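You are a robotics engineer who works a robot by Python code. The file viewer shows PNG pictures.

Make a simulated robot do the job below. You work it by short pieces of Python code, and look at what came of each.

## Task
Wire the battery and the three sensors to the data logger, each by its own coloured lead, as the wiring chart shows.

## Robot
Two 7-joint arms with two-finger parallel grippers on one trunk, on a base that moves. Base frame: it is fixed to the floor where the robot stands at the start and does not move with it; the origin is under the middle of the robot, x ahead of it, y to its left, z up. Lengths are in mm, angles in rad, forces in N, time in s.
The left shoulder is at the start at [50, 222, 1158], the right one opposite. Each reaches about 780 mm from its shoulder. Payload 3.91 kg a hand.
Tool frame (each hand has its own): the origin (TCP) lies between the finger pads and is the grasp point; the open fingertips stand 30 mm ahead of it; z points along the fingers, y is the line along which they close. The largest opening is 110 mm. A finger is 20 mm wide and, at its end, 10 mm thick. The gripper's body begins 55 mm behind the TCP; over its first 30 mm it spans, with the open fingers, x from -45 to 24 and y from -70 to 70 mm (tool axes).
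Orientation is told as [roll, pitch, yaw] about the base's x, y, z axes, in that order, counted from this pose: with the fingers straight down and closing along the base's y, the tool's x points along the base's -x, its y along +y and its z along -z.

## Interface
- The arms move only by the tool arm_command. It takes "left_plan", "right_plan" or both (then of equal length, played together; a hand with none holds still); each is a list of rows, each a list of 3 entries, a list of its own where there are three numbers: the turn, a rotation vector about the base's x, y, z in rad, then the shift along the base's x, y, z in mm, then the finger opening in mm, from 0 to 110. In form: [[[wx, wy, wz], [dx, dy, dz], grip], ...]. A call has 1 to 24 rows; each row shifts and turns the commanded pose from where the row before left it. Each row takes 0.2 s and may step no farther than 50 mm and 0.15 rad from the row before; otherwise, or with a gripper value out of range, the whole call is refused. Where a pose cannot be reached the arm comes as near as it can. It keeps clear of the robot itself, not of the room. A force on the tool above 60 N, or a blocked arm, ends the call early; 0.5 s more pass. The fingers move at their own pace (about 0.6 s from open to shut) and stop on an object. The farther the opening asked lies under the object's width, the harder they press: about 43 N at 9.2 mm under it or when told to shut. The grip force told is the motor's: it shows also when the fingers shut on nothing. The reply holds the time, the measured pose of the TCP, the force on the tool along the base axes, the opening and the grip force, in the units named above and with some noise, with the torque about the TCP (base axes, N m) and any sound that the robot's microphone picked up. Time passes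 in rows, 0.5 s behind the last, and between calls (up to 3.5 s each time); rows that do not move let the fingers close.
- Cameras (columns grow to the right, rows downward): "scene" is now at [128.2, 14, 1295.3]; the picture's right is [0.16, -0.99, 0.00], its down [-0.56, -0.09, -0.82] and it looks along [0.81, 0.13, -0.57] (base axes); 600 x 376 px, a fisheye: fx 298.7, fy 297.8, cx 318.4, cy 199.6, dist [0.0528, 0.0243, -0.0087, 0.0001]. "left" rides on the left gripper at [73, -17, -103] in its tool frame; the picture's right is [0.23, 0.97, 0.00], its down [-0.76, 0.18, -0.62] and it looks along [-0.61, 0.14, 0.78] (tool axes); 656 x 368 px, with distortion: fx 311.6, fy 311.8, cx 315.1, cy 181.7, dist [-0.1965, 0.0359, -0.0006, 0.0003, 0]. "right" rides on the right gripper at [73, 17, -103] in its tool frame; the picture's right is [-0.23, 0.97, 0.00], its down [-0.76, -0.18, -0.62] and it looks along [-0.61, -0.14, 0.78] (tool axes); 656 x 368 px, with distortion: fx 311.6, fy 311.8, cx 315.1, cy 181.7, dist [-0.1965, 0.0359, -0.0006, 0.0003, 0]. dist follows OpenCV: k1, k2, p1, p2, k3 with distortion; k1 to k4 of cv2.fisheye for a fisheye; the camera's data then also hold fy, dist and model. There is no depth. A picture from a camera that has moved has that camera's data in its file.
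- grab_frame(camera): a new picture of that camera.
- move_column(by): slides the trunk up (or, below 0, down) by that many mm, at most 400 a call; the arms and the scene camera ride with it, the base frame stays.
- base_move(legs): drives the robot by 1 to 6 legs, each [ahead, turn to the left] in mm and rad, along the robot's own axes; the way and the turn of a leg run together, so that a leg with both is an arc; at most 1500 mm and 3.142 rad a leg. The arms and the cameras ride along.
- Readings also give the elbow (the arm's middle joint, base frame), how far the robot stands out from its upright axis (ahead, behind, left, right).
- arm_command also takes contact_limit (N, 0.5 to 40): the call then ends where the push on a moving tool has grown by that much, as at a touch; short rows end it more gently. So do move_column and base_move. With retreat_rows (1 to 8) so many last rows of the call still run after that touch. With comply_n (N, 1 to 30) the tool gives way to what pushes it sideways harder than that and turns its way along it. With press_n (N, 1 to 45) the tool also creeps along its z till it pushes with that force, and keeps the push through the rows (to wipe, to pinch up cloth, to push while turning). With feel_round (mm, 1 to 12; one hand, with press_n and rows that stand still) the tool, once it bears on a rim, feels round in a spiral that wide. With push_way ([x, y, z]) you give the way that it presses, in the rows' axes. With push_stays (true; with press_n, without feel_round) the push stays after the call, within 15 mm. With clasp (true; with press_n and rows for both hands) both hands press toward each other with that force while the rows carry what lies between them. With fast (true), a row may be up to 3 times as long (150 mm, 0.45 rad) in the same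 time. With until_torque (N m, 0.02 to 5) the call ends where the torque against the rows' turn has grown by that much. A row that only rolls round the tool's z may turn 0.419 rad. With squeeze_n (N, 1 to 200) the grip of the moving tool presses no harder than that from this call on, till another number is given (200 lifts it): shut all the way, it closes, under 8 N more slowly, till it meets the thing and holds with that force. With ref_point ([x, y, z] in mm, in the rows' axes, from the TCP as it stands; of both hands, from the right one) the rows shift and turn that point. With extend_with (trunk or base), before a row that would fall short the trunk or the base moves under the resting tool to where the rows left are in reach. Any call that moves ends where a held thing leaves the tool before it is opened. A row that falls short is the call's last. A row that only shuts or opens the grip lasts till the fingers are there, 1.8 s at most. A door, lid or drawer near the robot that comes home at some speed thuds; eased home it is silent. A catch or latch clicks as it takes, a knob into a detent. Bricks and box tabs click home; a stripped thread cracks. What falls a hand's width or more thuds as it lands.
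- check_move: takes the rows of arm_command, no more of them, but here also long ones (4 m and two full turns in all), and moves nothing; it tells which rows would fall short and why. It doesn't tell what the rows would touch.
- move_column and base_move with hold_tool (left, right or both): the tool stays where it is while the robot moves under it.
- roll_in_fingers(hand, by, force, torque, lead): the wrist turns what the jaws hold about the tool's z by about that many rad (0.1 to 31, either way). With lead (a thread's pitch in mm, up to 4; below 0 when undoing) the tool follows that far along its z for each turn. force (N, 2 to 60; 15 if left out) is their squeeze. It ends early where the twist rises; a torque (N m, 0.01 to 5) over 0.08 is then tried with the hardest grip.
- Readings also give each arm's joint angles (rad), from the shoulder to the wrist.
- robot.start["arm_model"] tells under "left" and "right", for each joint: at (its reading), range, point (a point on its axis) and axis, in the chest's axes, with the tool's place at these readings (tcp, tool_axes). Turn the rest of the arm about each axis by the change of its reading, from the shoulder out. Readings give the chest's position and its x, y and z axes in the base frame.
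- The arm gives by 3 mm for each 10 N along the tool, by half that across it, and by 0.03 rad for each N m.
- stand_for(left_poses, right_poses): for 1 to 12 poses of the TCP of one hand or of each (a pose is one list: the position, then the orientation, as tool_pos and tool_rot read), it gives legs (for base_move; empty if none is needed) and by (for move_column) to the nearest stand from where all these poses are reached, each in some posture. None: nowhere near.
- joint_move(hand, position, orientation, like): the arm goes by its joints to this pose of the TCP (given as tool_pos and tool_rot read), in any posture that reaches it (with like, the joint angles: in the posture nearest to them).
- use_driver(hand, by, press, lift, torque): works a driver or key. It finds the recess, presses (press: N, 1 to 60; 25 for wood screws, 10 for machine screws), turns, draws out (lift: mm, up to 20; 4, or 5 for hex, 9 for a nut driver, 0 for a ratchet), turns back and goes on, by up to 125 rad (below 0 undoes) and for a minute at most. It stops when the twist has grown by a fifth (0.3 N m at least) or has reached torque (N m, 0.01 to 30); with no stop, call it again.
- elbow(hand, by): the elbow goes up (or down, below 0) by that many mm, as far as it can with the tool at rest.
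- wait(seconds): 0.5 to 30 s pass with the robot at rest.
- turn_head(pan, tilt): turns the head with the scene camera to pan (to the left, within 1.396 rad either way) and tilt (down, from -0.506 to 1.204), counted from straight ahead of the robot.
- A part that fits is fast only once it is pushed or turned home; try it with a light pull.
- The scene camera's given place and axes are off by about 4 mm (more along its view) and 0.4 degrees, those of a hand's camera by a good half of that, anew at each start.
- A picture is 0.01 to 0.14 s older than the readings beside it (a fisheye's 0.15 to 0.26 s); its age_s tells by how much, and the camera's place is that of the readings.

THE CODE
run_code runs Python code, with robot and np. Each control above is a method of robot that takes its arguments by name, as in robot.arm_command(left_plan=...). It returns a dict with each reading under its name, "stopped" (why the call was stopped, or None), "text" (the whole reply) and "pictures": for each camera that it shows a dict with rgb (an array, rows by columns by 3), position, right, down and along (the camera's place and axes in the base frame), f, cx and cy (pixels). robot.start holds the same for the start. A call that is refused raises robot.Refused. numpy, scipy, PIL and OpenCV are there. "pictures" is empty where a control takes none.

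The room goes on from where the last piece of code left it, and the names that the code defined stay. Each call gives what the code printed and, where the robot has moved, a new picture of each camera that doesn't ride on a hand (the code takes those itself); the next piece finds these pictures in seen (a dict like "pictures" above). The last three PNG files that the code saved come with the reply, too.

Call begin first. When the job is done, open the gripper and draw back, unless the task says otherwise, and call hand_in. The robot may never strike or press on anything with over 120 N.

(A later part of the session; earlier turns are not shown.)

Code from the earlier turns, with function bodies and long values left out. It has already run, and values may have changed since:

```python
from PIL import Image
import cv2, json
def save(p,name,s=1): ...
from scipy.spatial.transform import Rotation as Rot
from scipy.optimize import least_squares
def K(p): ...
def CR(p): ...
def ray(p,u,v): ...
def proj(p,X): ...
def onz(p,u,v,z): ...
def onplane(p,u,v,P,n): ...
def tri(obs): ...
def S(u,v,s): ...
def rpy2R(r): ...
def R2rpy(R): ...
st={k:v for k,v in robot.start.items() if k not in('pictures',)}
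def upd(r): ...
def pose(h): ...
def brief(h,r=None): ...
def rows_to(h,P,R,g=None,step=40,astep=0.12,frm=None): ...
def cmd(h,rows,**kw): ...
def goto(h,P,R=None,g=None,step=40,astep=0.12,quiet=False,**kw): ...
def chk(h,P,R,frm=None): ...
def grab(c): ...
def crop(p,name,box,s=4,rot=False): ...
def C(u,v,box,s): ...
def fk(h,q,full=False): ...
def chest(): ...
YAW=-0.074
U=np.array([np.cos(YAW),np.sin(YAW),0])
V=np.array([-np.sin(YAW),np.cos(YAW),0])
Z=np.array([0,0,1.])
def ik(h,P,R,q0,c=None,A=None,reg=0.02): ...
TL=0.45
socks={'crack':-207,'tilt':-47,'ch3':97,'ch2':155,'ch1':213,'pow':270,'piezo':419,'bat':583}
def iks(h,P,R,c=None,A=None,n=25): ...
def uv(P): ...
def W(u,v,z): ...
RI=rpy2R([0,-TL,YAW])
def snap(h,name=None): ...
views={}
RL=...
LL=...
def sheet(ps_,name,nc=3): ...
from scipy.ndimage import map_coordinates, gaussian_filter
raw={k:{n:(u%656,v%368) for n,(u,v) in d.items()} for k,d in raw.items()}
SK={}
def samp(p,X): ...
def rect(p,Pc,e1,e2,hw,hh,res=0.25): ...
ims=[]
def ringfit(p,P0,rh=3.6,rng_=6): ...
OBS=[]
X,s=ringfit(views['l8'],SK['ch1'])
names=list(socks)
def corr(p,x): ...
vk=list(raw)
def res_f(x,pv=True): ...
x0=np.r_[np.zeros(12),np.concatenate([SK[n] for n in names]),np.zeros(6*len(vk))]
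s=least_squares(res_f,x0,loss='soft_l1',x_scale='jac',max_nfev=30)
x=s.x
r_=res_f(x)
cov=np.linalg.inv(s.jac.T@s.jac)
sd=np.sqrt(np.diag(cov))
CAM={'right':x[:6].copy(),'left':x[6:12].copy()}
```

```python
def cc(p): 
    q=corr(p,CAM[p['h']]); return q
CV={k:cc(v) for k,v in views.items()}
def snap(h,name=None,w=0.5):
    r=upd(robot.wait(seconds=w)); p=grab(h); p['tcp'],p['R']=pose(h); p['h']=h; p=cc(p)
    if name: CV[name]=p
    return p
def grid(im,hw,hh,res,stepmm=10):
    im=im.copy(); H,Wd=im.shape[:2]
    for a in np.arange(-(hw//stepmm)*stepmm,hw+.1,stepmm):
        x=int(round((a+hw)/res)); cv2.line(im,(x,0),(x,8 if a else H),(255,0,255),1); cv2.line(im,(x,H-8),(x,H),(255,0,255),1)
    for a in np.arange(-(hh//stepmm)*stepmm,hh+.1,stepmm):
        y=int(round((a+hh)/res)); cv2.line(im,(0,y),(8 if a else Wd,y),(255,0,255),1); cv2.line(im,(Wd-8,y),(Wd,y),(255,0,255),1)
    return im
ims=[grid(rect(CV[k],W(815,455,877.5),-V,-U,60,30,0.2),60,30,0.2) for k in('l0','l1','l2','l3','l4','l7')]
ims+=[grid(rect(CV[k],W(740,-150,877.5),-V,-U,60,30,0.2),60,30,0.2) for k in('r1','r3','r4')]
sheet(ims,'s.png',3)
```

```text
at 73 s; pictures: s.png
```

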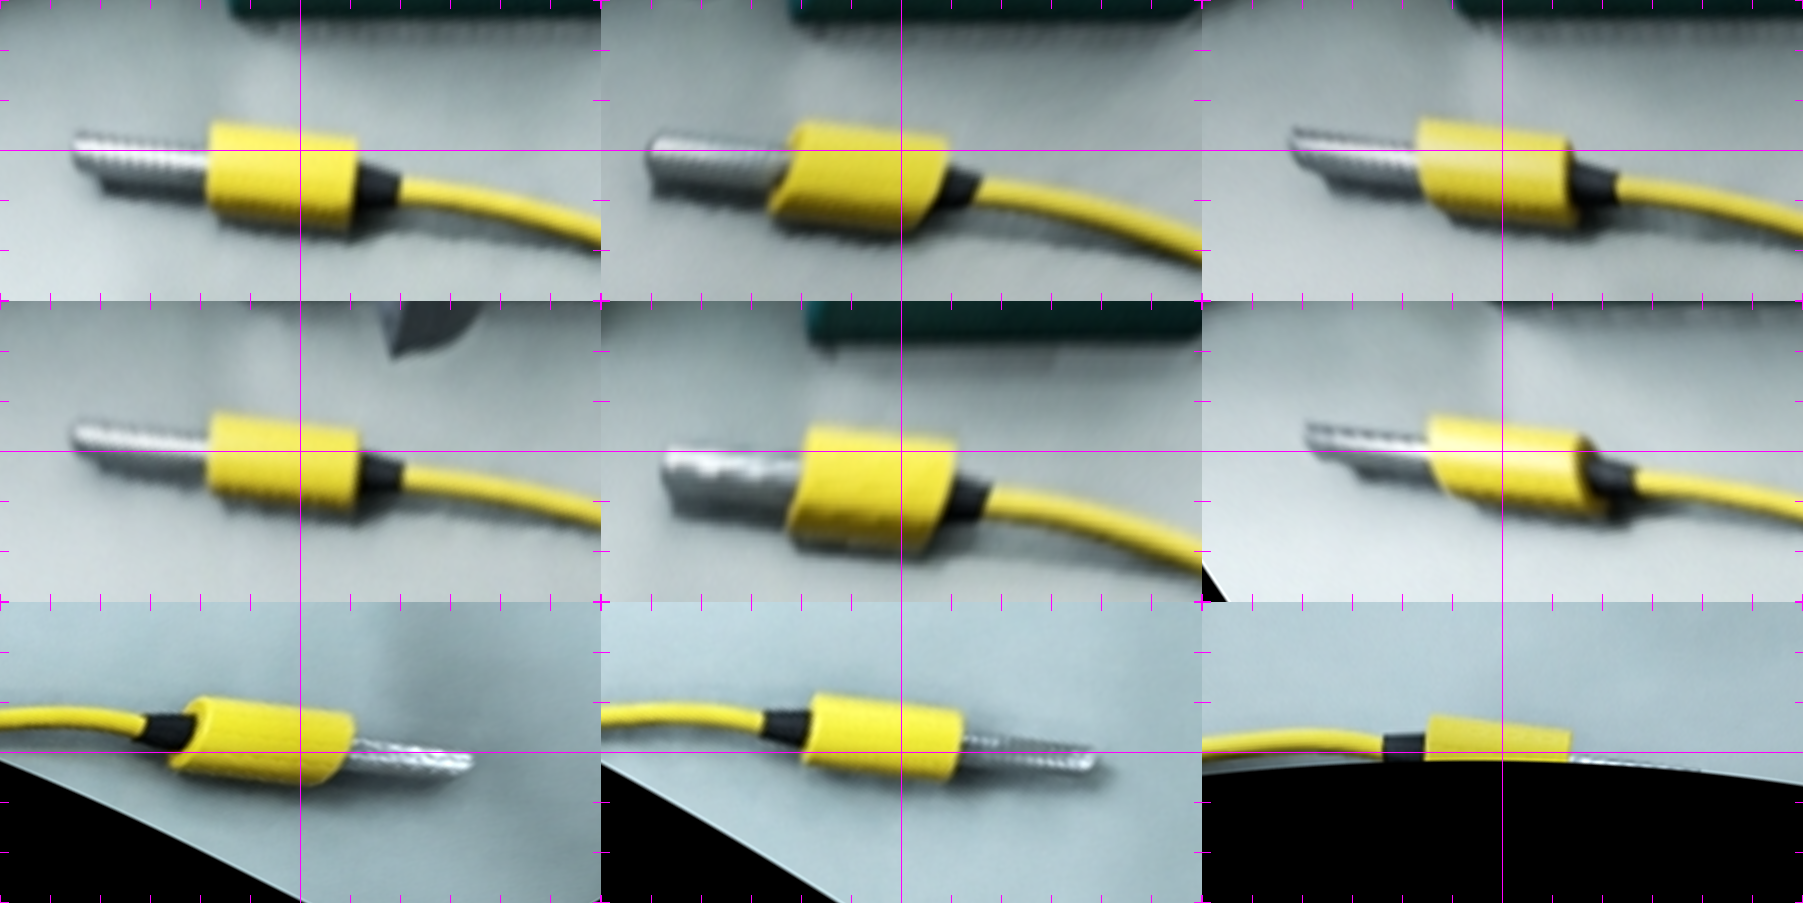

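```python
YAW=-0.068
U=np.array([np.cos(YAW),np.sin(YAW),0]);V=np.array([-np.sin(YAW),np.cos(YAW),0])
RI=rpy2R([0,-TL,YAW])
for n in names: print(n,uv(SK[n]))
def perr(h,P,R):
    P0,Rc=pose(h); return P-P0, Rot.from_matrix(R@Rc.T).as_rotvec()
def fine(h,P,R,tol=0.5,atol=0.005,n=4,verbose=False,**kw):
    if np.ndim(R)==1: R=rpy2R(R)
    for i in range(n):
        d,w=perr(h,P,R)
        if verbose: print('err',d,w*1000)
        if np.linalg.norm(d)<tol and np.linalg.norm(w)<atol: break
        r=cmd(h,rows_to(h,P,R),**kw)
        if r['stopped']: break
    return perr(h,P,R)
pl=np.array([.0,0,0]); 
print(uv(onz(CV['l3'],*proj(CV['l3'],810.5*np.array([np.cos(-.074),np.sin(-.074),0])+458*np.array([-np.sin(-.074),np.cos(-.074),0])+877.5*Z),876)))
P=W(819,453,960)
goto('left',P,RI,g=0)
fine('left',P,RI,verbose=True)
for i in range(3):
    upd(robot.wait(seconds=0.5)); print(uv(pose('left')[0]),st['left_tool_rot'],st['left_wrist_force'],st['chest position'])
p=snap('left'); save(p,'l.png',2)
```

```text
crack [ 859.12 -211.21  904.41]
tilt [858.37 -50.51 905.42]
ch3 [858.91  93.85 905.35]
ch2 [858.9  151.8  905.45]
ch1 [858.96 209.88 905.54]
pow [859.07 274.89 905.69]
piezo [859.23 420.19 905.78]
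bat [858.71 579.96 906.53]
[814.26 453.14 876.  ]
left pos [850.5, 399.5, 963.3] rot [-0.004, -0.447, -0.07] F [0.4, 0.2, 0.1] M [0.0, -0.01, 0.02] open 0.3 gf 33.3 stopped: None
err [-2.61 -3.2  -3.3 ] [ 3.39 -3.24  3.73]
err [0.09 0.6  1.6 ] [-4.56 -0.7  -5.17]
err [ 1.39 -0.1   1.2 ] [-4.56 -0.7  -5.17]
err [-1.21 -0.5  -0.9 ] [ 1.66 -2.12  2.87]
[818.23 454.25 959.7 ] [-0.004, -0.457, -0.072] [0.0, -0.3, -0.1] [171.1, 170.6, 1163.4]
[818.24 454.05 959.7 ] [-0.004, -0.457, -0.072] [0.2, -0.5, -0.8] [171.1, 170.6, 1163.4]
[818.25 453.95 959.7 ] [-0.004, -0.457, -0.072] [0.8, 0.5, 0.7] [171.1, 170.6, 1163.4]
at 79 s; pictures: scene, l.png
```

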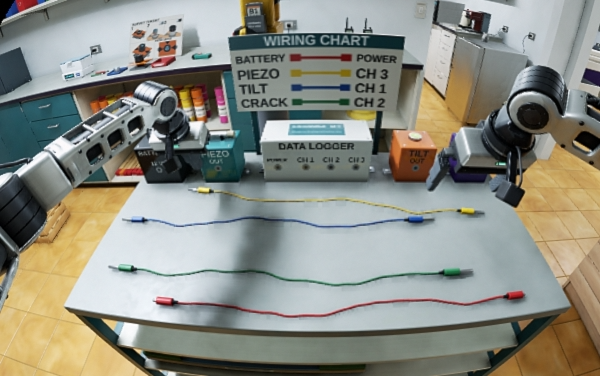

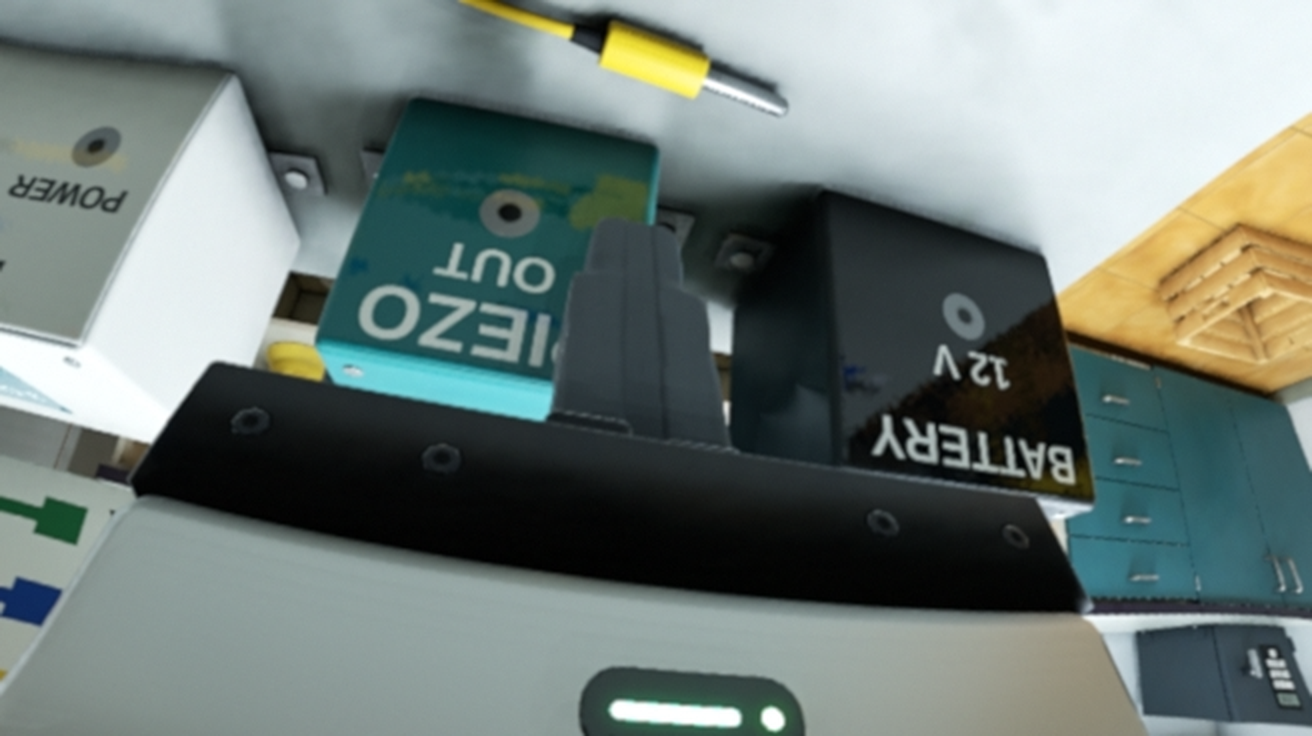

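```python
def T2W(p,x): return p['tcp']+p['R']@np.array(x,float)
for x_ in([10,0,30],[10,10,30],[10,-10,30],[10,0,20],[10,0,0]): print(x_,proj(p,T2W(p,x_))*2+.5)
a=onz(p,*S(655,58,2),876); print(uv(a), uv(onz(p,*S(786,108,2),876)))
crop(p,'l2.png',(260,90,380,230),6)
goto('left',W(823,453,915),RI)
r=goto('left',W(823,453,895),RI,step=2,contact_limit=2.5)
print(r['text']); print(uv(pose('left')[0]))
P0,Rc=pose('left'); print('corner',uv(P0+Rc@[10,0,30]))
p=snap('left'); save(p,'l.png',2)
```

```text
[10, 0, 30] [633.33 219.22]
[10, 10, 30] [673.42 227.91]
[10, -10, 30] [592.54 210.62]
[10, 0, 20] [633.66 238.23]
[10, 0, 0] [634.44 283.92]
[815.09 453.08 876.  ] [820.43 494.2  876.  ]
left pos [851.6, 396.5, 914.1] rot [0.006, -0.447, -0.066] F [0.5, -0.2, 0.6] M [0.01, 0.01, -0.01] open 0.3 gf 33.0 stopped: None
left pos [850.7, 395.1, 894.2] rot [0.0, -0.448, -0.069] F [0.9, -0.1, -0.8] M [0.02, -0.03, 0.0] open 0.3 gf 33.2 stopped: None
t: 82.3
left_tool_pos: [850.7, 395.1, 894.2]
left_tool_rot: [0.0, -0.448, -0.069]
left_wrist_force: [0.9, -0.1, -0.8]
left_moment: [0.02, -0.03, 0.0]
left_opening: 0.3
left_grip_force: 33.2
left_joint angles: [1.265, 0.539, -1.292, 0.934, 1.115, -1.093, 0.417]
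left_elbow: [504.6, 505.1, 1087.2]
right_tool_pos: [641.1, -106.9, 1028.5]
right_tool_rot: [0.003, -0.45, -0.082]
right_wrist_force: [0.2, 0.1, -0.8]
right_moment: [-0.01, -0.02, 0.03]
right_opening: 110.1
right_grip_force: 0.1
right_joint angles: [1.52, 1.005, -1.384, 1.957, 1.234, -1.45, 0.953]
right_elbow: [362.2, -306.9, 1157.3]
left joints allow a turn about the tool's z of: [3.491, -2.618]
trunk travel left (down, up): [-405.0, 77.0]
robot x, y, heading: [170.4, 176.2, -0.069]
stands out: [684.0, 293.0, 424.0, 528.0]
chest position: [171.1, 170.6, 1163.4]
chest axes: [[0.9974, -0.0725, 0.0], [0.0725, 0.9974, 0.0], [0.0, 0.0, 1.0]]
head pan, tilt: [0.0, 0.698]
[821.89 451.99 894.2 ]
corner [825.87 451.99 862.83]
at 83 s; pictures: scene, l2.png, l.png
```

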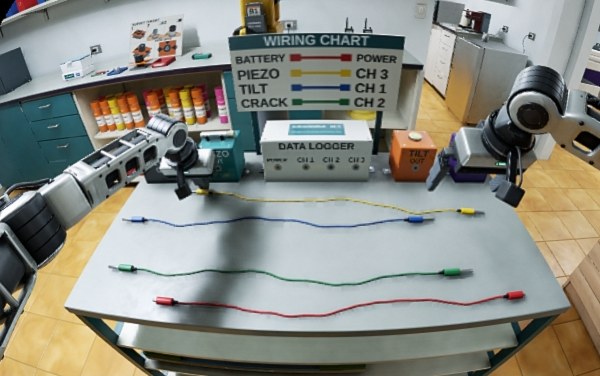

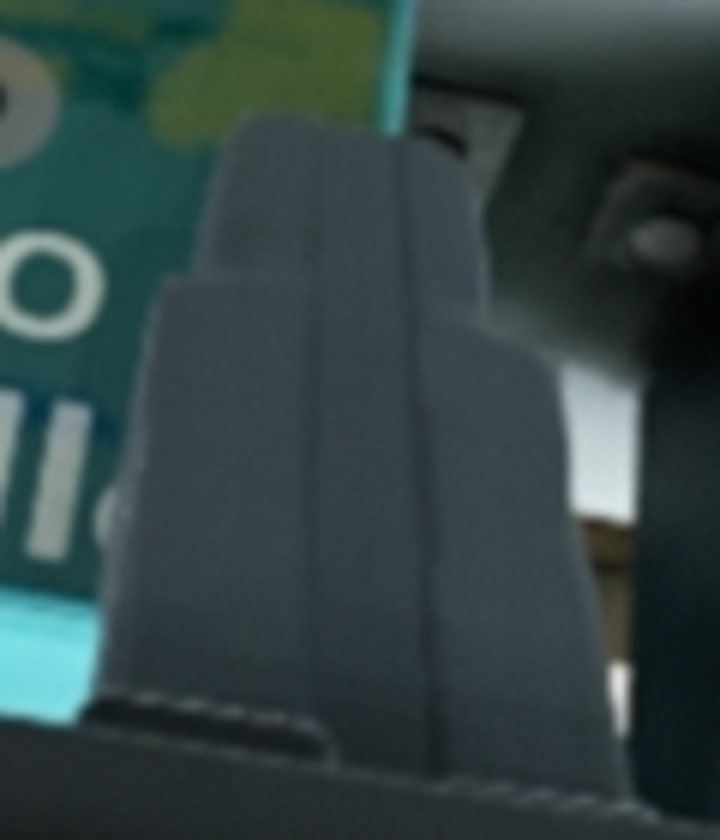

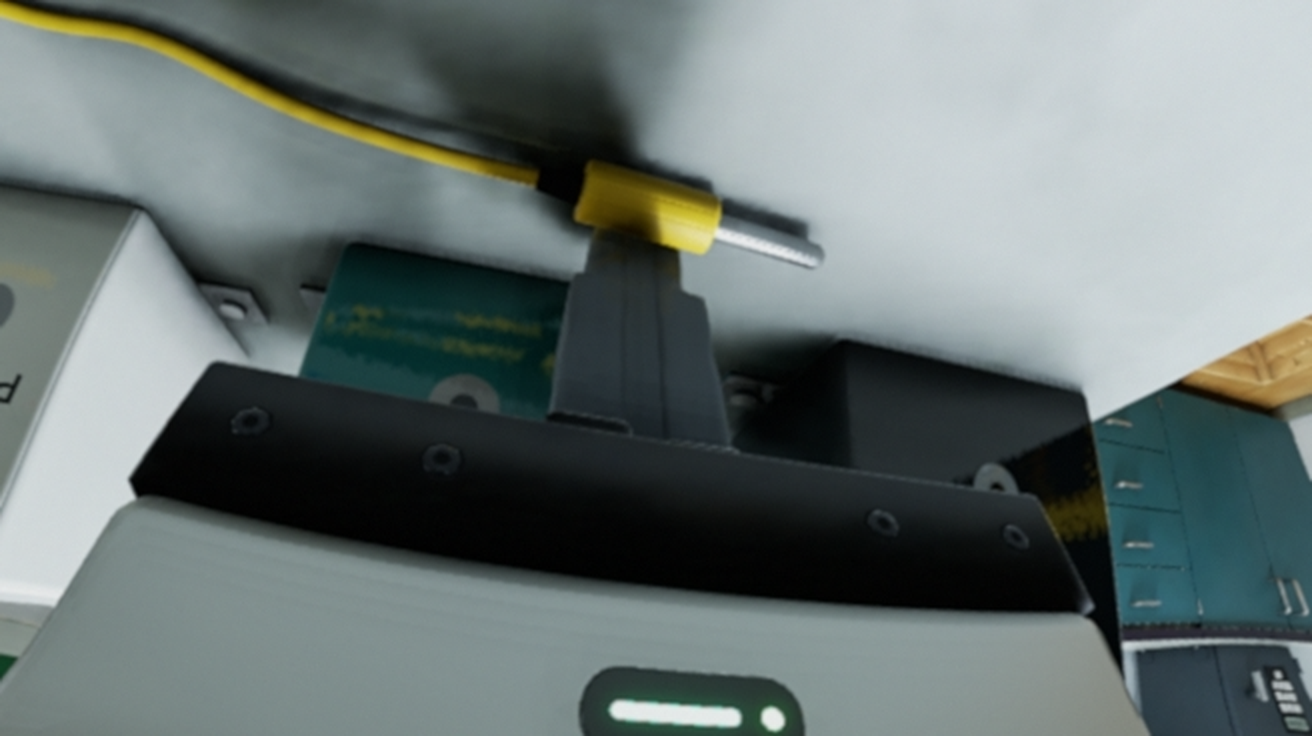

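```python
pA=p
print('piezo bot corner R',uv(tri([(CV['l0'],*S(388,139,2)),(pA,*S(349,243,2)),(CV['l2'],1571-1312,90),(CV['l4'],875-656,464-368)])[0]))
print('bat bot corner R',uv(tri([(CV['l0'],*S(722,206,2)),(pA,*S(838,340,2)),(CV['l1'],897-656,90),(CV['l4'],1040-656,468-368)])[0]))
print('log bot corner L',uv(tri([(CV['l0'],*S(247,118,2)),(pA,*S(137,208,2)),(CV['l5'],1677-1312,484-368),(CV['l7'],1058-656,891-736)])[0]))
Uo=np.array([np.cos(-.074),np.sin(-.074),0]);Vo=np.array([-np.sin(-.074),np.cos(-.074),0])
def rp(k,x_,y_): return (CV[k],*proj(CV[k],815*Uo+455*Vo+877.5*Z-Vo*(x_-300)*.2-Uo*(y_-150)*.2))
X,res=tri([rp('l0',401,189),rp('l1',979-601,188),rp('l2',1617-1202,187),rp('l3',404,477-301),rp('l4',990-601,500-301),rp('l7',1636-1202,483-301)]); print('boot end',uv(X),res)
X,res=tri([rp('l0',401,189),rp('l3',404,477-301),(pA,*S(538,180,2))]); print('boot end',uv(X),res)
```

```text
piezo bot corner R [850.23 379.91 870.74]
bat bot corner R [859.11 525.69 864.32]
log bot corner L [859.91 308.22 862.58]
boot end [817.61 428.1  869.47] [0.47, 0.29, 0.4, 0.46, 0.79, 0.64]
boot end [823.13 427.86 861.97] [0.96, 0.24, 1.15]
at 83 s; pictures: none, as the robot has not moved
```

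```python
r=cmd('left',[[[0,0,0],[0,0,-0.7],0]]*10,contact_limit=2.5); brief('left')
P0,Rc=pose('left'); print('corner',uv(P0+Rc@[10,0,30]))
upd(robot.wait(seconds=0.5)); brief('left')
```

```text
STOP stopped in row 9 (left hand): the force on the tool changed by as much as was asked; the commanded pose now lies on the row's line, as far along as the tool got
left pos [851.3, 394.4, 890.6] rot [0.0, -0.448, -0.069] F [0.0, -0.3, 1.0] M [-0.04, 0.02, -0.02] open 0.3 gf 32.8 stopped: stopped in row 9 (left hand): the force on the tool changed by as much as was asked; the commanded pose now lies on the row's line, as far along as the tool got
corner [826.52 451.33 859.23]
left pos [851.1, 393.7, 891.8] rot [0.0, -0.448, -0.069] F [0.9, 0.4, -0.1] M [-0.07, 0.01, 0.01] open 0.3 gf 33.4 stopped: None
at 86 s; pictures: scene
```

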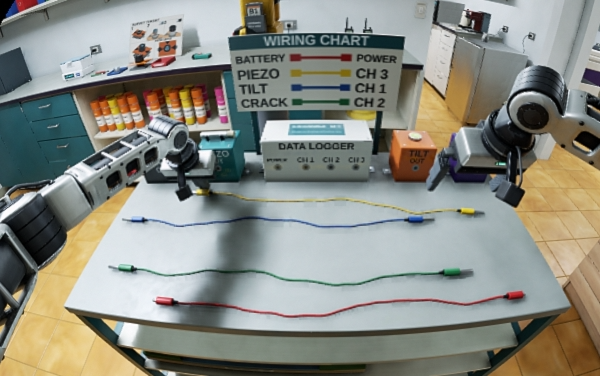

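```python
ZT=891.0
goto('left',W(822,452,894),RI)
goto('left',W(772,452,894),RI,step=5)
p=snap('left'); save(p,'l2.png',2)
goto('left',W(780,452,900),RI,step=5,quiet=True)
goto('left',W(780,452,960),RI)
p=snap('left'); save(p,'l.png',2)
```

```text
left pos [849.5, 395.9, 894.2] rot [0.0, -0.448, -0.069] F [-0.2, 0.6, 1.3] M [-0.01, -0.01, 0.02] open 0.3 gf 33.0 stopped: None
left pos [801.2, 399.2, 894.2] rot [-0.001, -0.457, -0.064] F [0.3, 0.2, 1.6] M [0.02, -0.03, -0.01] open 0.3 gf 33.9 stopped: None
left pos [810.7, 398.2, 959.8] rot [-0.001, -0.446, -0.07] F [0.0, 0.1, 1.3] M [0.01, 0.01, 0.0] open 0.3 gf 33.2 stopped: None
at 92 s; pictures: scene, l2.png, l.png
```

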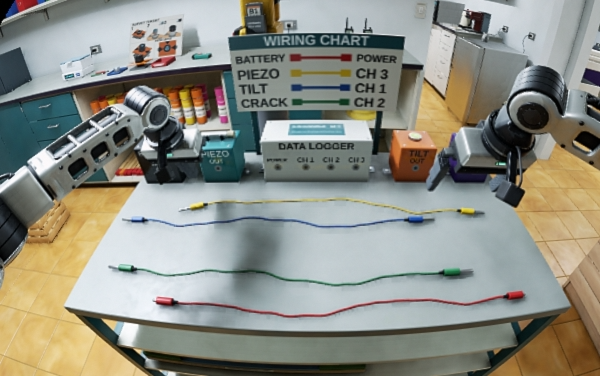

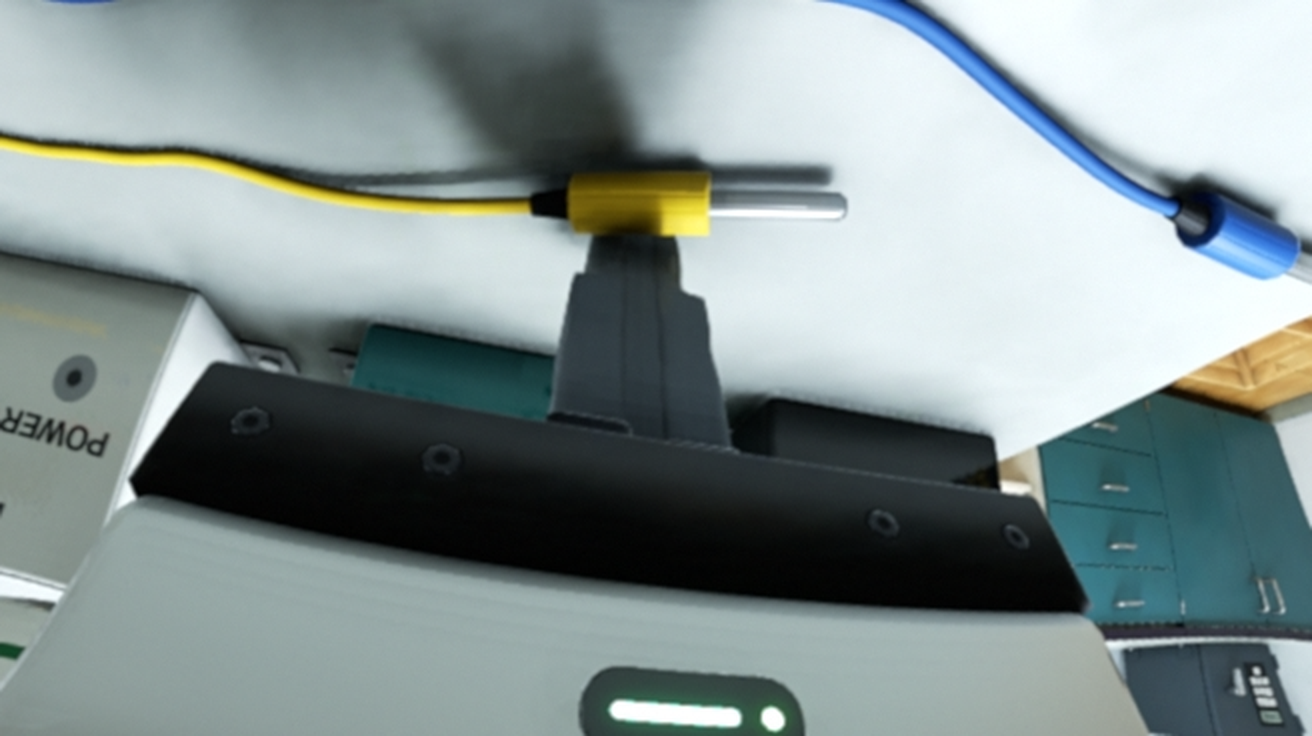

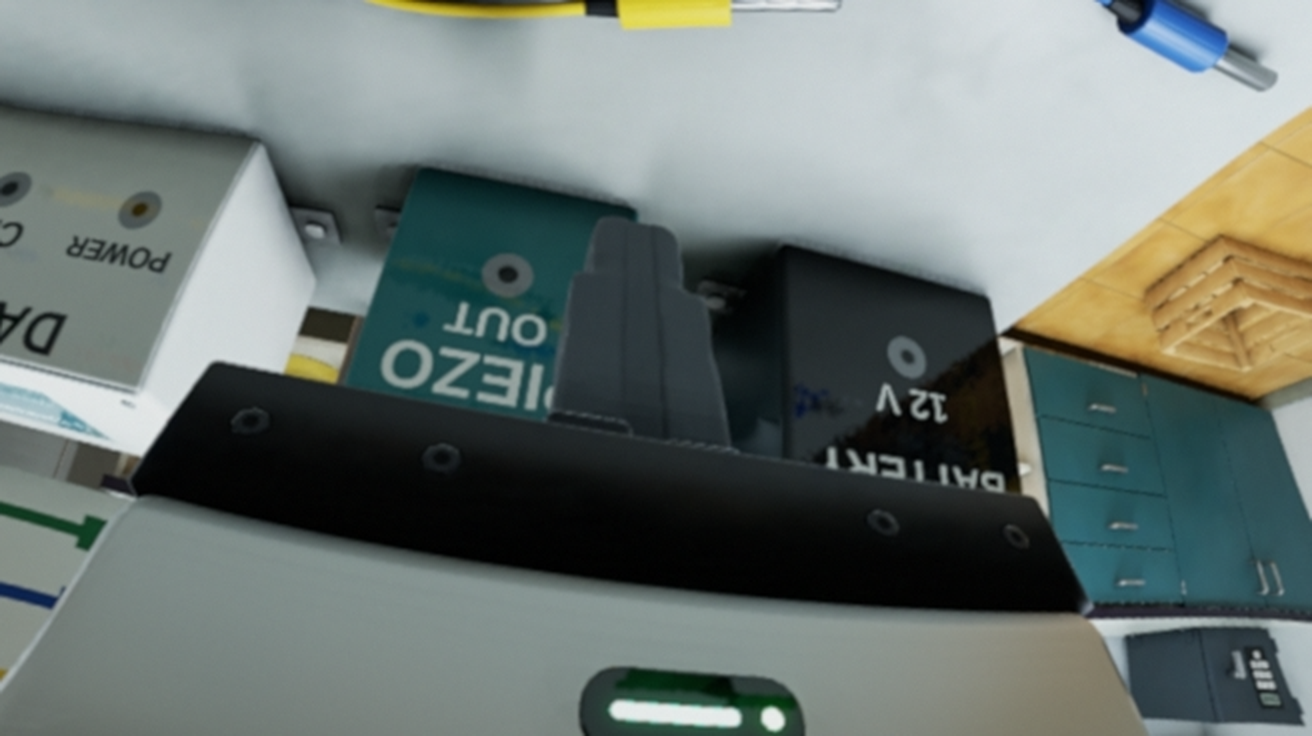

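```python
ZP=869.3; RB=6.8; LB=30.
def cmask(rgb,col):
    hsv=cv2.cvtColor(np.asarray(rgb).astype(np.uint8),cv2.COLOR_RGB2HSV).astype(int); H,S_,V_=hsv[...,0],hsv[...,1],hsv[...,2]
    if col=='y': return (H>18)&(H<36)&(S_>110)&(V_>50)
    if col=='b': return (H>100)&(H<122)&(S_>110)&(V_>45)
    if col=='g': return (H>55)&(H<85)&(S_>90)&(V_>35)
    if col=='r': return ((H>168)|(H<7))&(S_>110)&(V_>50)
def frame(d):
    d=d/np.linalg.norm(d); a=np.cross(Z,d); a/=np.linalg.norm(a); return d,a,np.cross(d,a)
TH=np.linspace(0,2*np.pi,32,endpoint=False)
def cyl(Pc,d,r,s0,s1):
    d,a,b=frame(d); ring=r*(np.cos(TH)[:,None]*a+np.sin(TH)[:,None]*b)
    return np.vstack([Pc+d*s0+ring,Pc+d*s1+ring])
def hull(p,X): return cv2.convexHull(proj(p,X).astype(np.float32))[:,0]
def bodycontour(p,col,guess,up=4):
    im=cv2.resize(np.asarray(p['rgb']).astype(np.uint8),None,fx=up,fy=up,interpolation=cv2.INTER_CUBIC)
    m=cmask(im,col).astype(np.uint8)
    dist=np.linalg.norm(guess-p['position']); pxmm=p['f']/dist*up
    m=cv2.morphologyEx(m,cv2.MORPH_CLOSE,cv2.getStructuringElement(cv2.MORPH_ELLIPSE,(int(1.5*pxmm)|1,)*2))
    k=int(6.5*pxmm)|1; mo=cv2.morphologyEx(m,cv2.MORPH_OPEN,cv2.getStructuringElement(cv2.MORPH_ELLIPSE,(k,k)))
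    n,lab,stt,cen=cv2.connectedComponentsWithStats(mo); g=(proj(p,guess)+.5)*up-.5
    i=1+np.argmin(np.linalg.norm(cen[1:]-g,axis=1))
    mm=(cv2.dilate((lab==i).astype(np.uint8),np.ones((k//2|1,)*2,np.uint8))&m)
    hl=cv2.convexHull(cv2.findNonZero(mm)); f=np.zeros_like(mm); cv2.fillConvexPoly(f,hl,1)
    c_=cv2.findContours(f,cv2.RETR_EXTERNAL,cv2.CHAIN_APPROX_NONE)[0][0][:,0]
    return (c_[::4]+.5)/up-.5,(cen[i]+.5)/up-.5
def hd(hl,pts): return np.array([cv2.pointPolygonTest(hl,(float(a),float(b)),True) for a,b in pts])
def draw(p,Pc,d,name,rb=None,lp=26,s=6,hw=60,hh=45,lb=None,ret=False):
    rb=rb or RB; lb=lb or LB
    c0=proj(p,Pc+d*8); x0=int(np.clip(c0[0]-hw,0,p['rgb'].shape[1]-2*hw));y0=int(np.clip(c0[1]-hh,0,p['rgb'].shape[0]-2*hh))
    im=cv2.resize(np.asarray(p['rgb']).astype(np.uint8)[y0:y0+2*hh,x0:x0+2*hw],None,fx=s,fy=s,interpolation=cv2.INTER_CUBIC)
    for X in(cyl(Pc,d,rb,-lb/2,lb/2),cyl(Pc,d,3.1,lb/2,lb/2+lp)):
        cv2.polylines(im,[np.round((hull(p,X)-[x0,y0]+.5)*s-.5).astype(np.int32)],True,(255,0,255),1)
    if ret: return im
    Image.fromarray(im).save(name)
def findplug(ps_,col,guess,yaw,free=False,z=None,rb=None,lb=None):
    z=z or ZP; rb=rb or RB; lb=lb or LB
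    cs=[bodycontour(p,col,guess) for p in ps_]
    g=onz(ps_[0],*cs[0][1],z)
    def un(x):
        return np.array([x[0],x[1],x[3] if free else z]),np.array([np.cos(x[2]/30),np.sin(x[2]/30),0]),(x[4] if free else rb),(x[5] if free else lb)
    def f(x):
        Pc,d,r,L=un(x); return np.concatenate([hd(hull(p,cyl(Pc,d,r,-L/2,L/2)),c[0]) for p,c in zip(ps_,cs)])
    x0=[g[0],g[1],yaw*30]+([z,rb,lb] if free else [])
    s=least_squares(lambda dx:f(x0+dx),np.zeros(len(x0))+1e-9,loss='soft_l1',f_scale=0.5,jac=lambda dx:np.array([(f(x0+dx+e*.05)-f(x0+dx-e*.05))/.1 for e in np.eye(len(x0))]).T) if False else None
    x0=np.array(x0)
    s=least_squares(f,x0,loss='soft_l1',f_scale=0.5,jac=lambda x:np.array([(f(x+e*.05)-f(x-e*.05))/.1 for e in np.eye(len(x0))]).T,max_nfev=40)
    Pc,d,r,L=un(s.x); print('plug',uv(Pc),'yaw',round(s.x[2]/30,3),'r,L',round(r,2),round(L,2),'rms',round(np.sqrt(np.mean(s.fun**2)),2))
    return Pc,s.x[2]/30
Pc,yw=findplug([CV[k] for k in('l0','l1','l2','l3','l4','l7')],'y',W(820,453,ZP),1.4,free=True)
Pc,yw=findplug([CV[k] for k in('r1','r3')],'y',W(748,-150,ZP),-1.7,free=True)
def gpose(Pc,yw,dz=0,fwd=11):
    f=np.array([np.cos(yw),np.sin(yw),0]); P=Pc-f*fwd; P[2]=ZT+1.5+dz
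    return P,rpy2R([0,-TL,yw])
P,R=gpose(W(763,455,ZP),1.75,50)
print(chk('left',P,R))
```

```text
plug [820.55 453.03 868.64] yaw 1.378 r,L 6.47 29.54 rms 1.67
plug [ 745.   -152.32  869.25] yaw -1.761 r,L 6.72 29.01 rms 0.46
every row is in reach
at 92 s; pictures: scene
```

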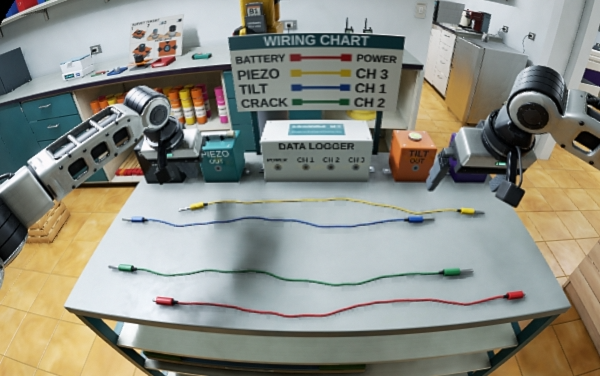

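```python
ZP=869.0; RB=6.6; LB=29.6
goto('left',W(745,440,965),RI,g=36,quiet=True)
pa=snap('left')
Pc,yw=findplug([pa],'y',W(763,455,ZP),1.75)
P,R=gpose(Pc,yw,45)
goto('left',P+20*Z,R,quiet=True); goto('left',P,R); print(st['left_joint angles'])
pb=snap('left')
Pc2,yw2=findplug([pb],'y',Pc,yw)
save(pb,'l.png',2); sheet([draw(pa,Pc,np.array([np.cos(yw),np.sin(yw),0]),None,ret=True),draw(pb,Pc,np.array([np.cos(yw),np.sin(yw),0]),None,ret=True)],'l2.png',2)
```

```text
plug [764.97 453.29 869.  ] yaw 1.84 r,L 6.6 29.6 rms 0.49
left pos [794.7, 390.6, 948.2] rot [-0.003, -0.454, 1.842] F [0.4, -0.1, 0.3] M [-0.02, 0.01, -0.03] open 36.1 gf 0.0 stopped: None
[1.456, 0.017, -1.171, 0.175, 0.754, -1.733, 2.032]
plug [671.91 674.24 869.  ] yaw 0.566 r,L 6.6 29.6 rms 9.48
at 98 s; pictures: scene, l.png, l2.png
```

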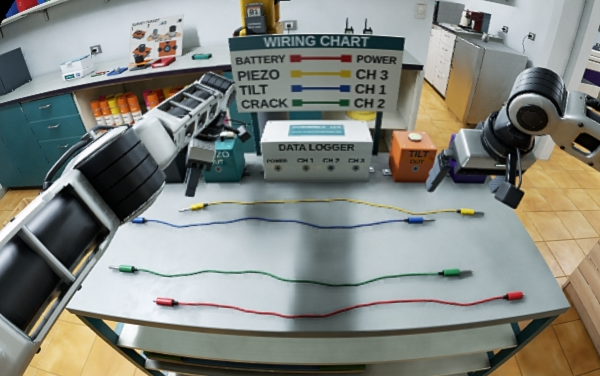

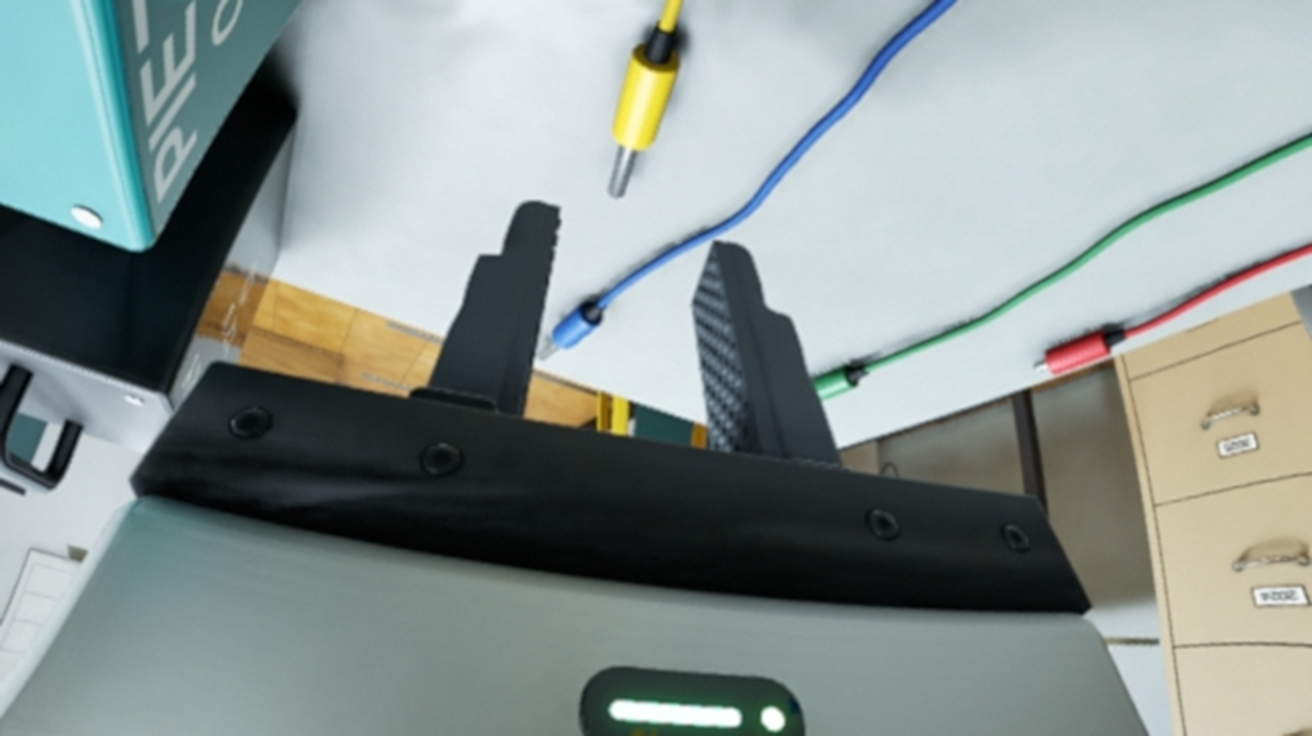

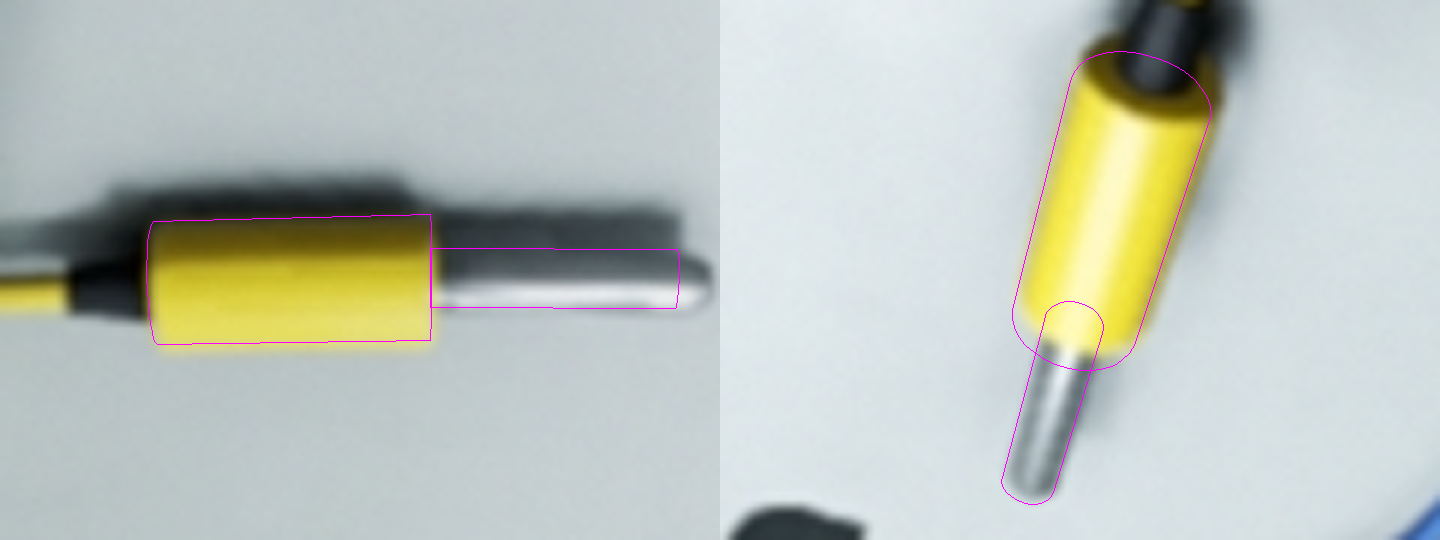

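```python
def cmask(rgb,col):
    hsv=cv2.cvtColor(np.asarray(rgb).astype(np.uint8),cv2.COLOR_RGB2HSV).astype(int); H,S_,V_=hsv[...,0],hsv[...,1],hsv[...,2]
    if col=='y': return (H>20)&(H<40)&((S_>100)|((S_>45)&(V_>200)))&(V_>50)
    if col=='b': return (H>100)&(H<122)&((S_>115)|((S_>70)&(V_>200)))&(V_>45)
    if col=='g': return (H>55)&(H<85)&((S_>90)|((S_>50)&(V_>170)))&(V_>35)
    if col=='r': return ((H>165)|(H<7))&((S_>100)|((S_>50)&(V_>180)))&(V_>50)
Pc2,yw2=findplug([pb],'y',Pc,yw)
Pc2,yw2=findplug([pa,pb],'y',Pc,yw,free=True)
P,R=gpose(Pc,1.53,40)
goto('left',P+10*Z,R); print(st['left_joint angles'])
goto('left',P,R); print(st['left_joint angles'],st['chest position'])
print(chk('left',P-40*Z,R))
pb=snap('left'); Pc2,yw2=findplug([pb],'y',Pc,yw); save(pb,'l.png',2)
```

```text
plug [764.75 452.84 869.  ] yaw 1.834 r,L 6.6 29.6 rms 1.14
plug [764.72 453.48 869.89] yaw 1.836 r,L 6.94 30.07 rms 1.22
left pos [793.6, 389.7, 941.8] rot [-0.002, -0.45, 1.529] F [0.5, 0.9, -0.1] M [-0.02, 0.01, 0.02] open 36.1 gf 0.1 stopped: None
[1.36, 0.264, -1.237, 0.724, 0.815, -1.785, 1.972]
left pos [793.6, 389.9, 931.6] rot [-0.003, -0.45, 1.53] F [0.5, 0.0, 0.3] M [0.0, -0.02, -0.03] open 36.1 gf 0.0 stopped: None
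[1.354, 0.26, -1.229, 0.719, 0.806, -1.784, 1.972] [172.1, 169.8, 1160.0]
every row is in reach
plug [764.21 455.37 869.  ] yaw 1.827 r,L 6.6 29.6 rms 1.39
at 100 s; pictures: scene, l.png
```

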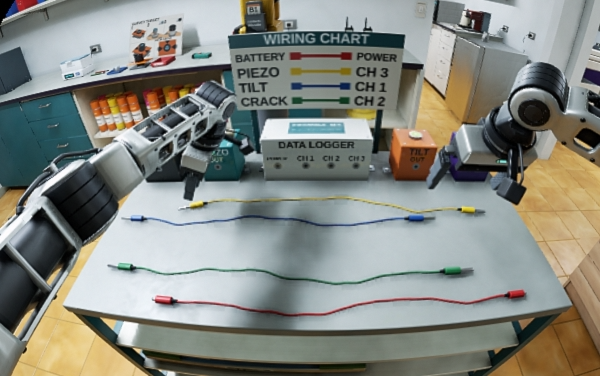

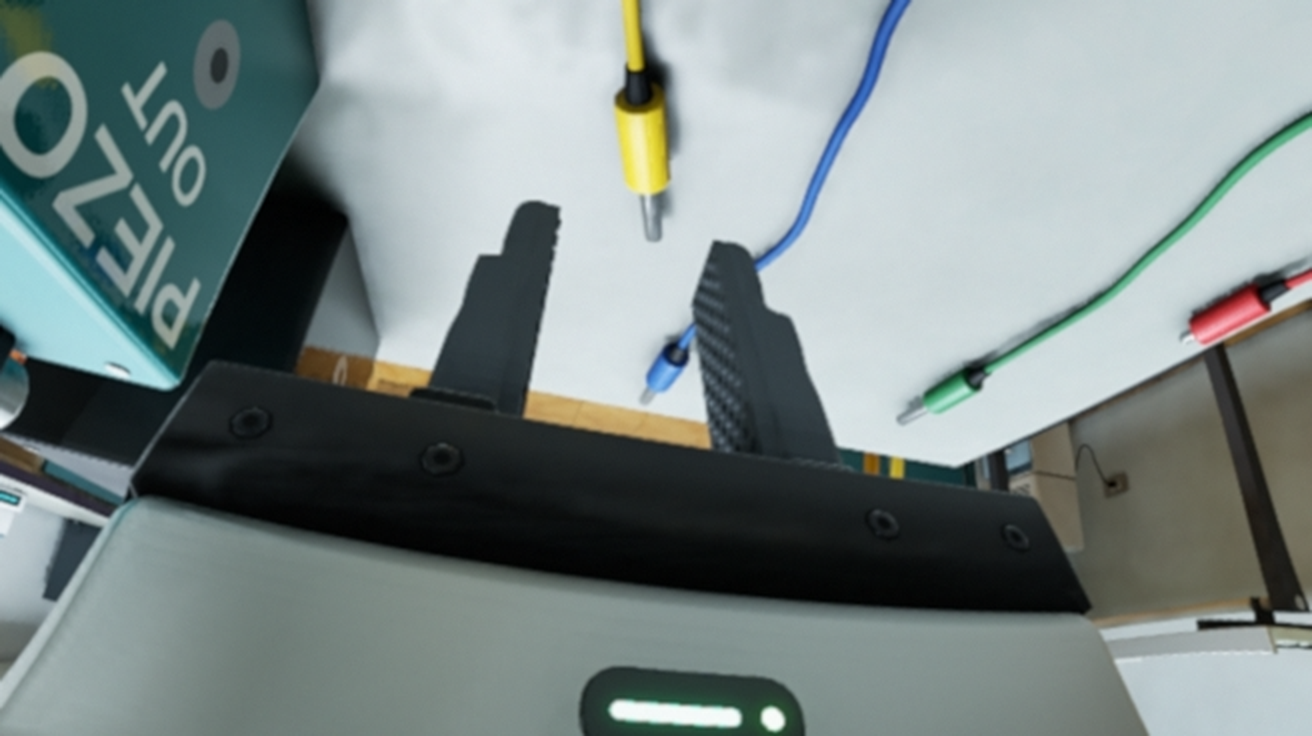

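```python
def descend(h,P,R):
    goto(h,P+8*Z,R,step=12,quiet=True)
    r=goto(h,P,R,step=2,contact_limit=4)
    return r
P,R=gpose(W(764.7,453.5,ZP),1.62)
descend('left',P,R); print(perr('left',P,R),st['left_joint angles'])
p=snap('left'); save(p,'l2.png',2)
```

```text
left pos [794.1, 388.7, 893.7] rot [0.004, -0.45, 1.622] F [-0.5, -0.3, 0.4] M [0.01, 0.01, 0.01] open 36.1 gf 0.0 stopped: None
(array([ 0.19,  0.81, -1.2 ]), array([ 0., -0., -0.])) [1.316, 0.175, -1.223, 0.527, 0.782, -1.7, 2.004]
at 103 s; pictures: scene, l2.png
```

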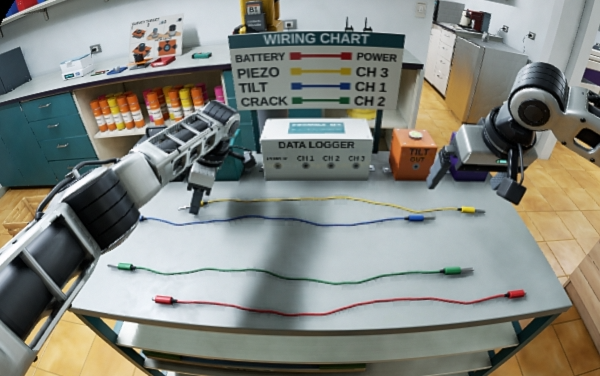

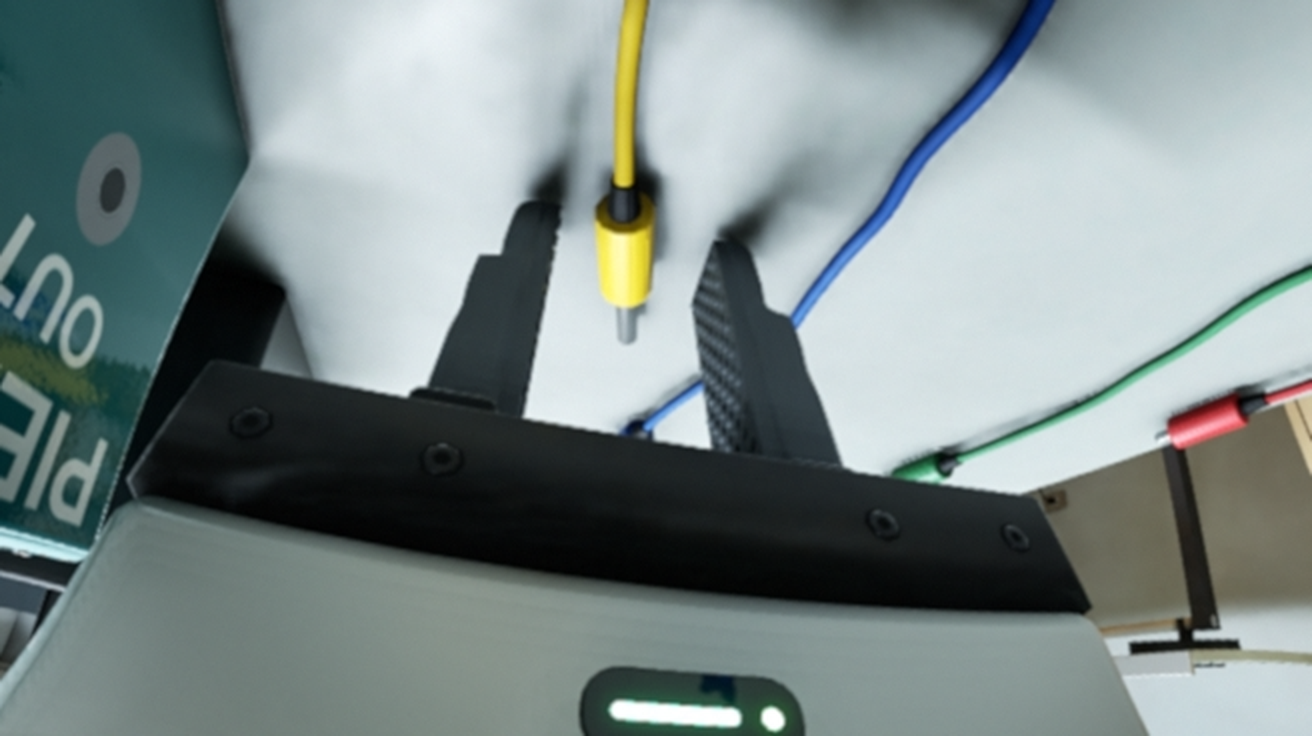

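```python
def still(h,g,n=1,**kw): return cmd(h,[[[0,0,0],[0,0,0],g]]*n,**kw)
cmd('left',[[[0,0,0],[0,0,-1.2],36]]); brief('left')
cmd('left',[[[0,0,0],[0,0,0],g] for g in(28,22,18,15,12,8,0,0,0)]); brief('left')
p1=snap('left')
cmd('left',[[[0,0,0],[0,0,5],0]]*3+[[[0,0,0],[0,0,15],0]]*3); brief('left')
p=snap('left'); sheet([cv2.resize(np.asarray(q['rgb'])[30:230,200:440],None,fx=4,fy=4,interpolation=cv2.INTER_CUBIC) for q in(p1,p)],'l.png',2)
```

```text
left pos [794.0, 389.5, 890.8] rot [0.004, -0.45, 1.622] F [-1.1, 0.6, 0.0] M [0.02, 0.0, -0.02] open 36.1 gf 0.0 stopped: None
left pos [793.9, 389.3, 890.7] rot [0.004, -0.45, 1.622] F [-0.5, 0.6, -0.6] M [-0.02, 0.01, 0.03] open 12.3 gf 40.3 stopped: None
left pos [794.3, 391.5, 951.5] rot [0.001, -0.451, 1.621] F [0.5, -0.4, -0.5] M [0.01, 0.02, -0.02] open 12.3 gf 40.5 stopped: None
at 109 s; pictures: scene, l.png
```

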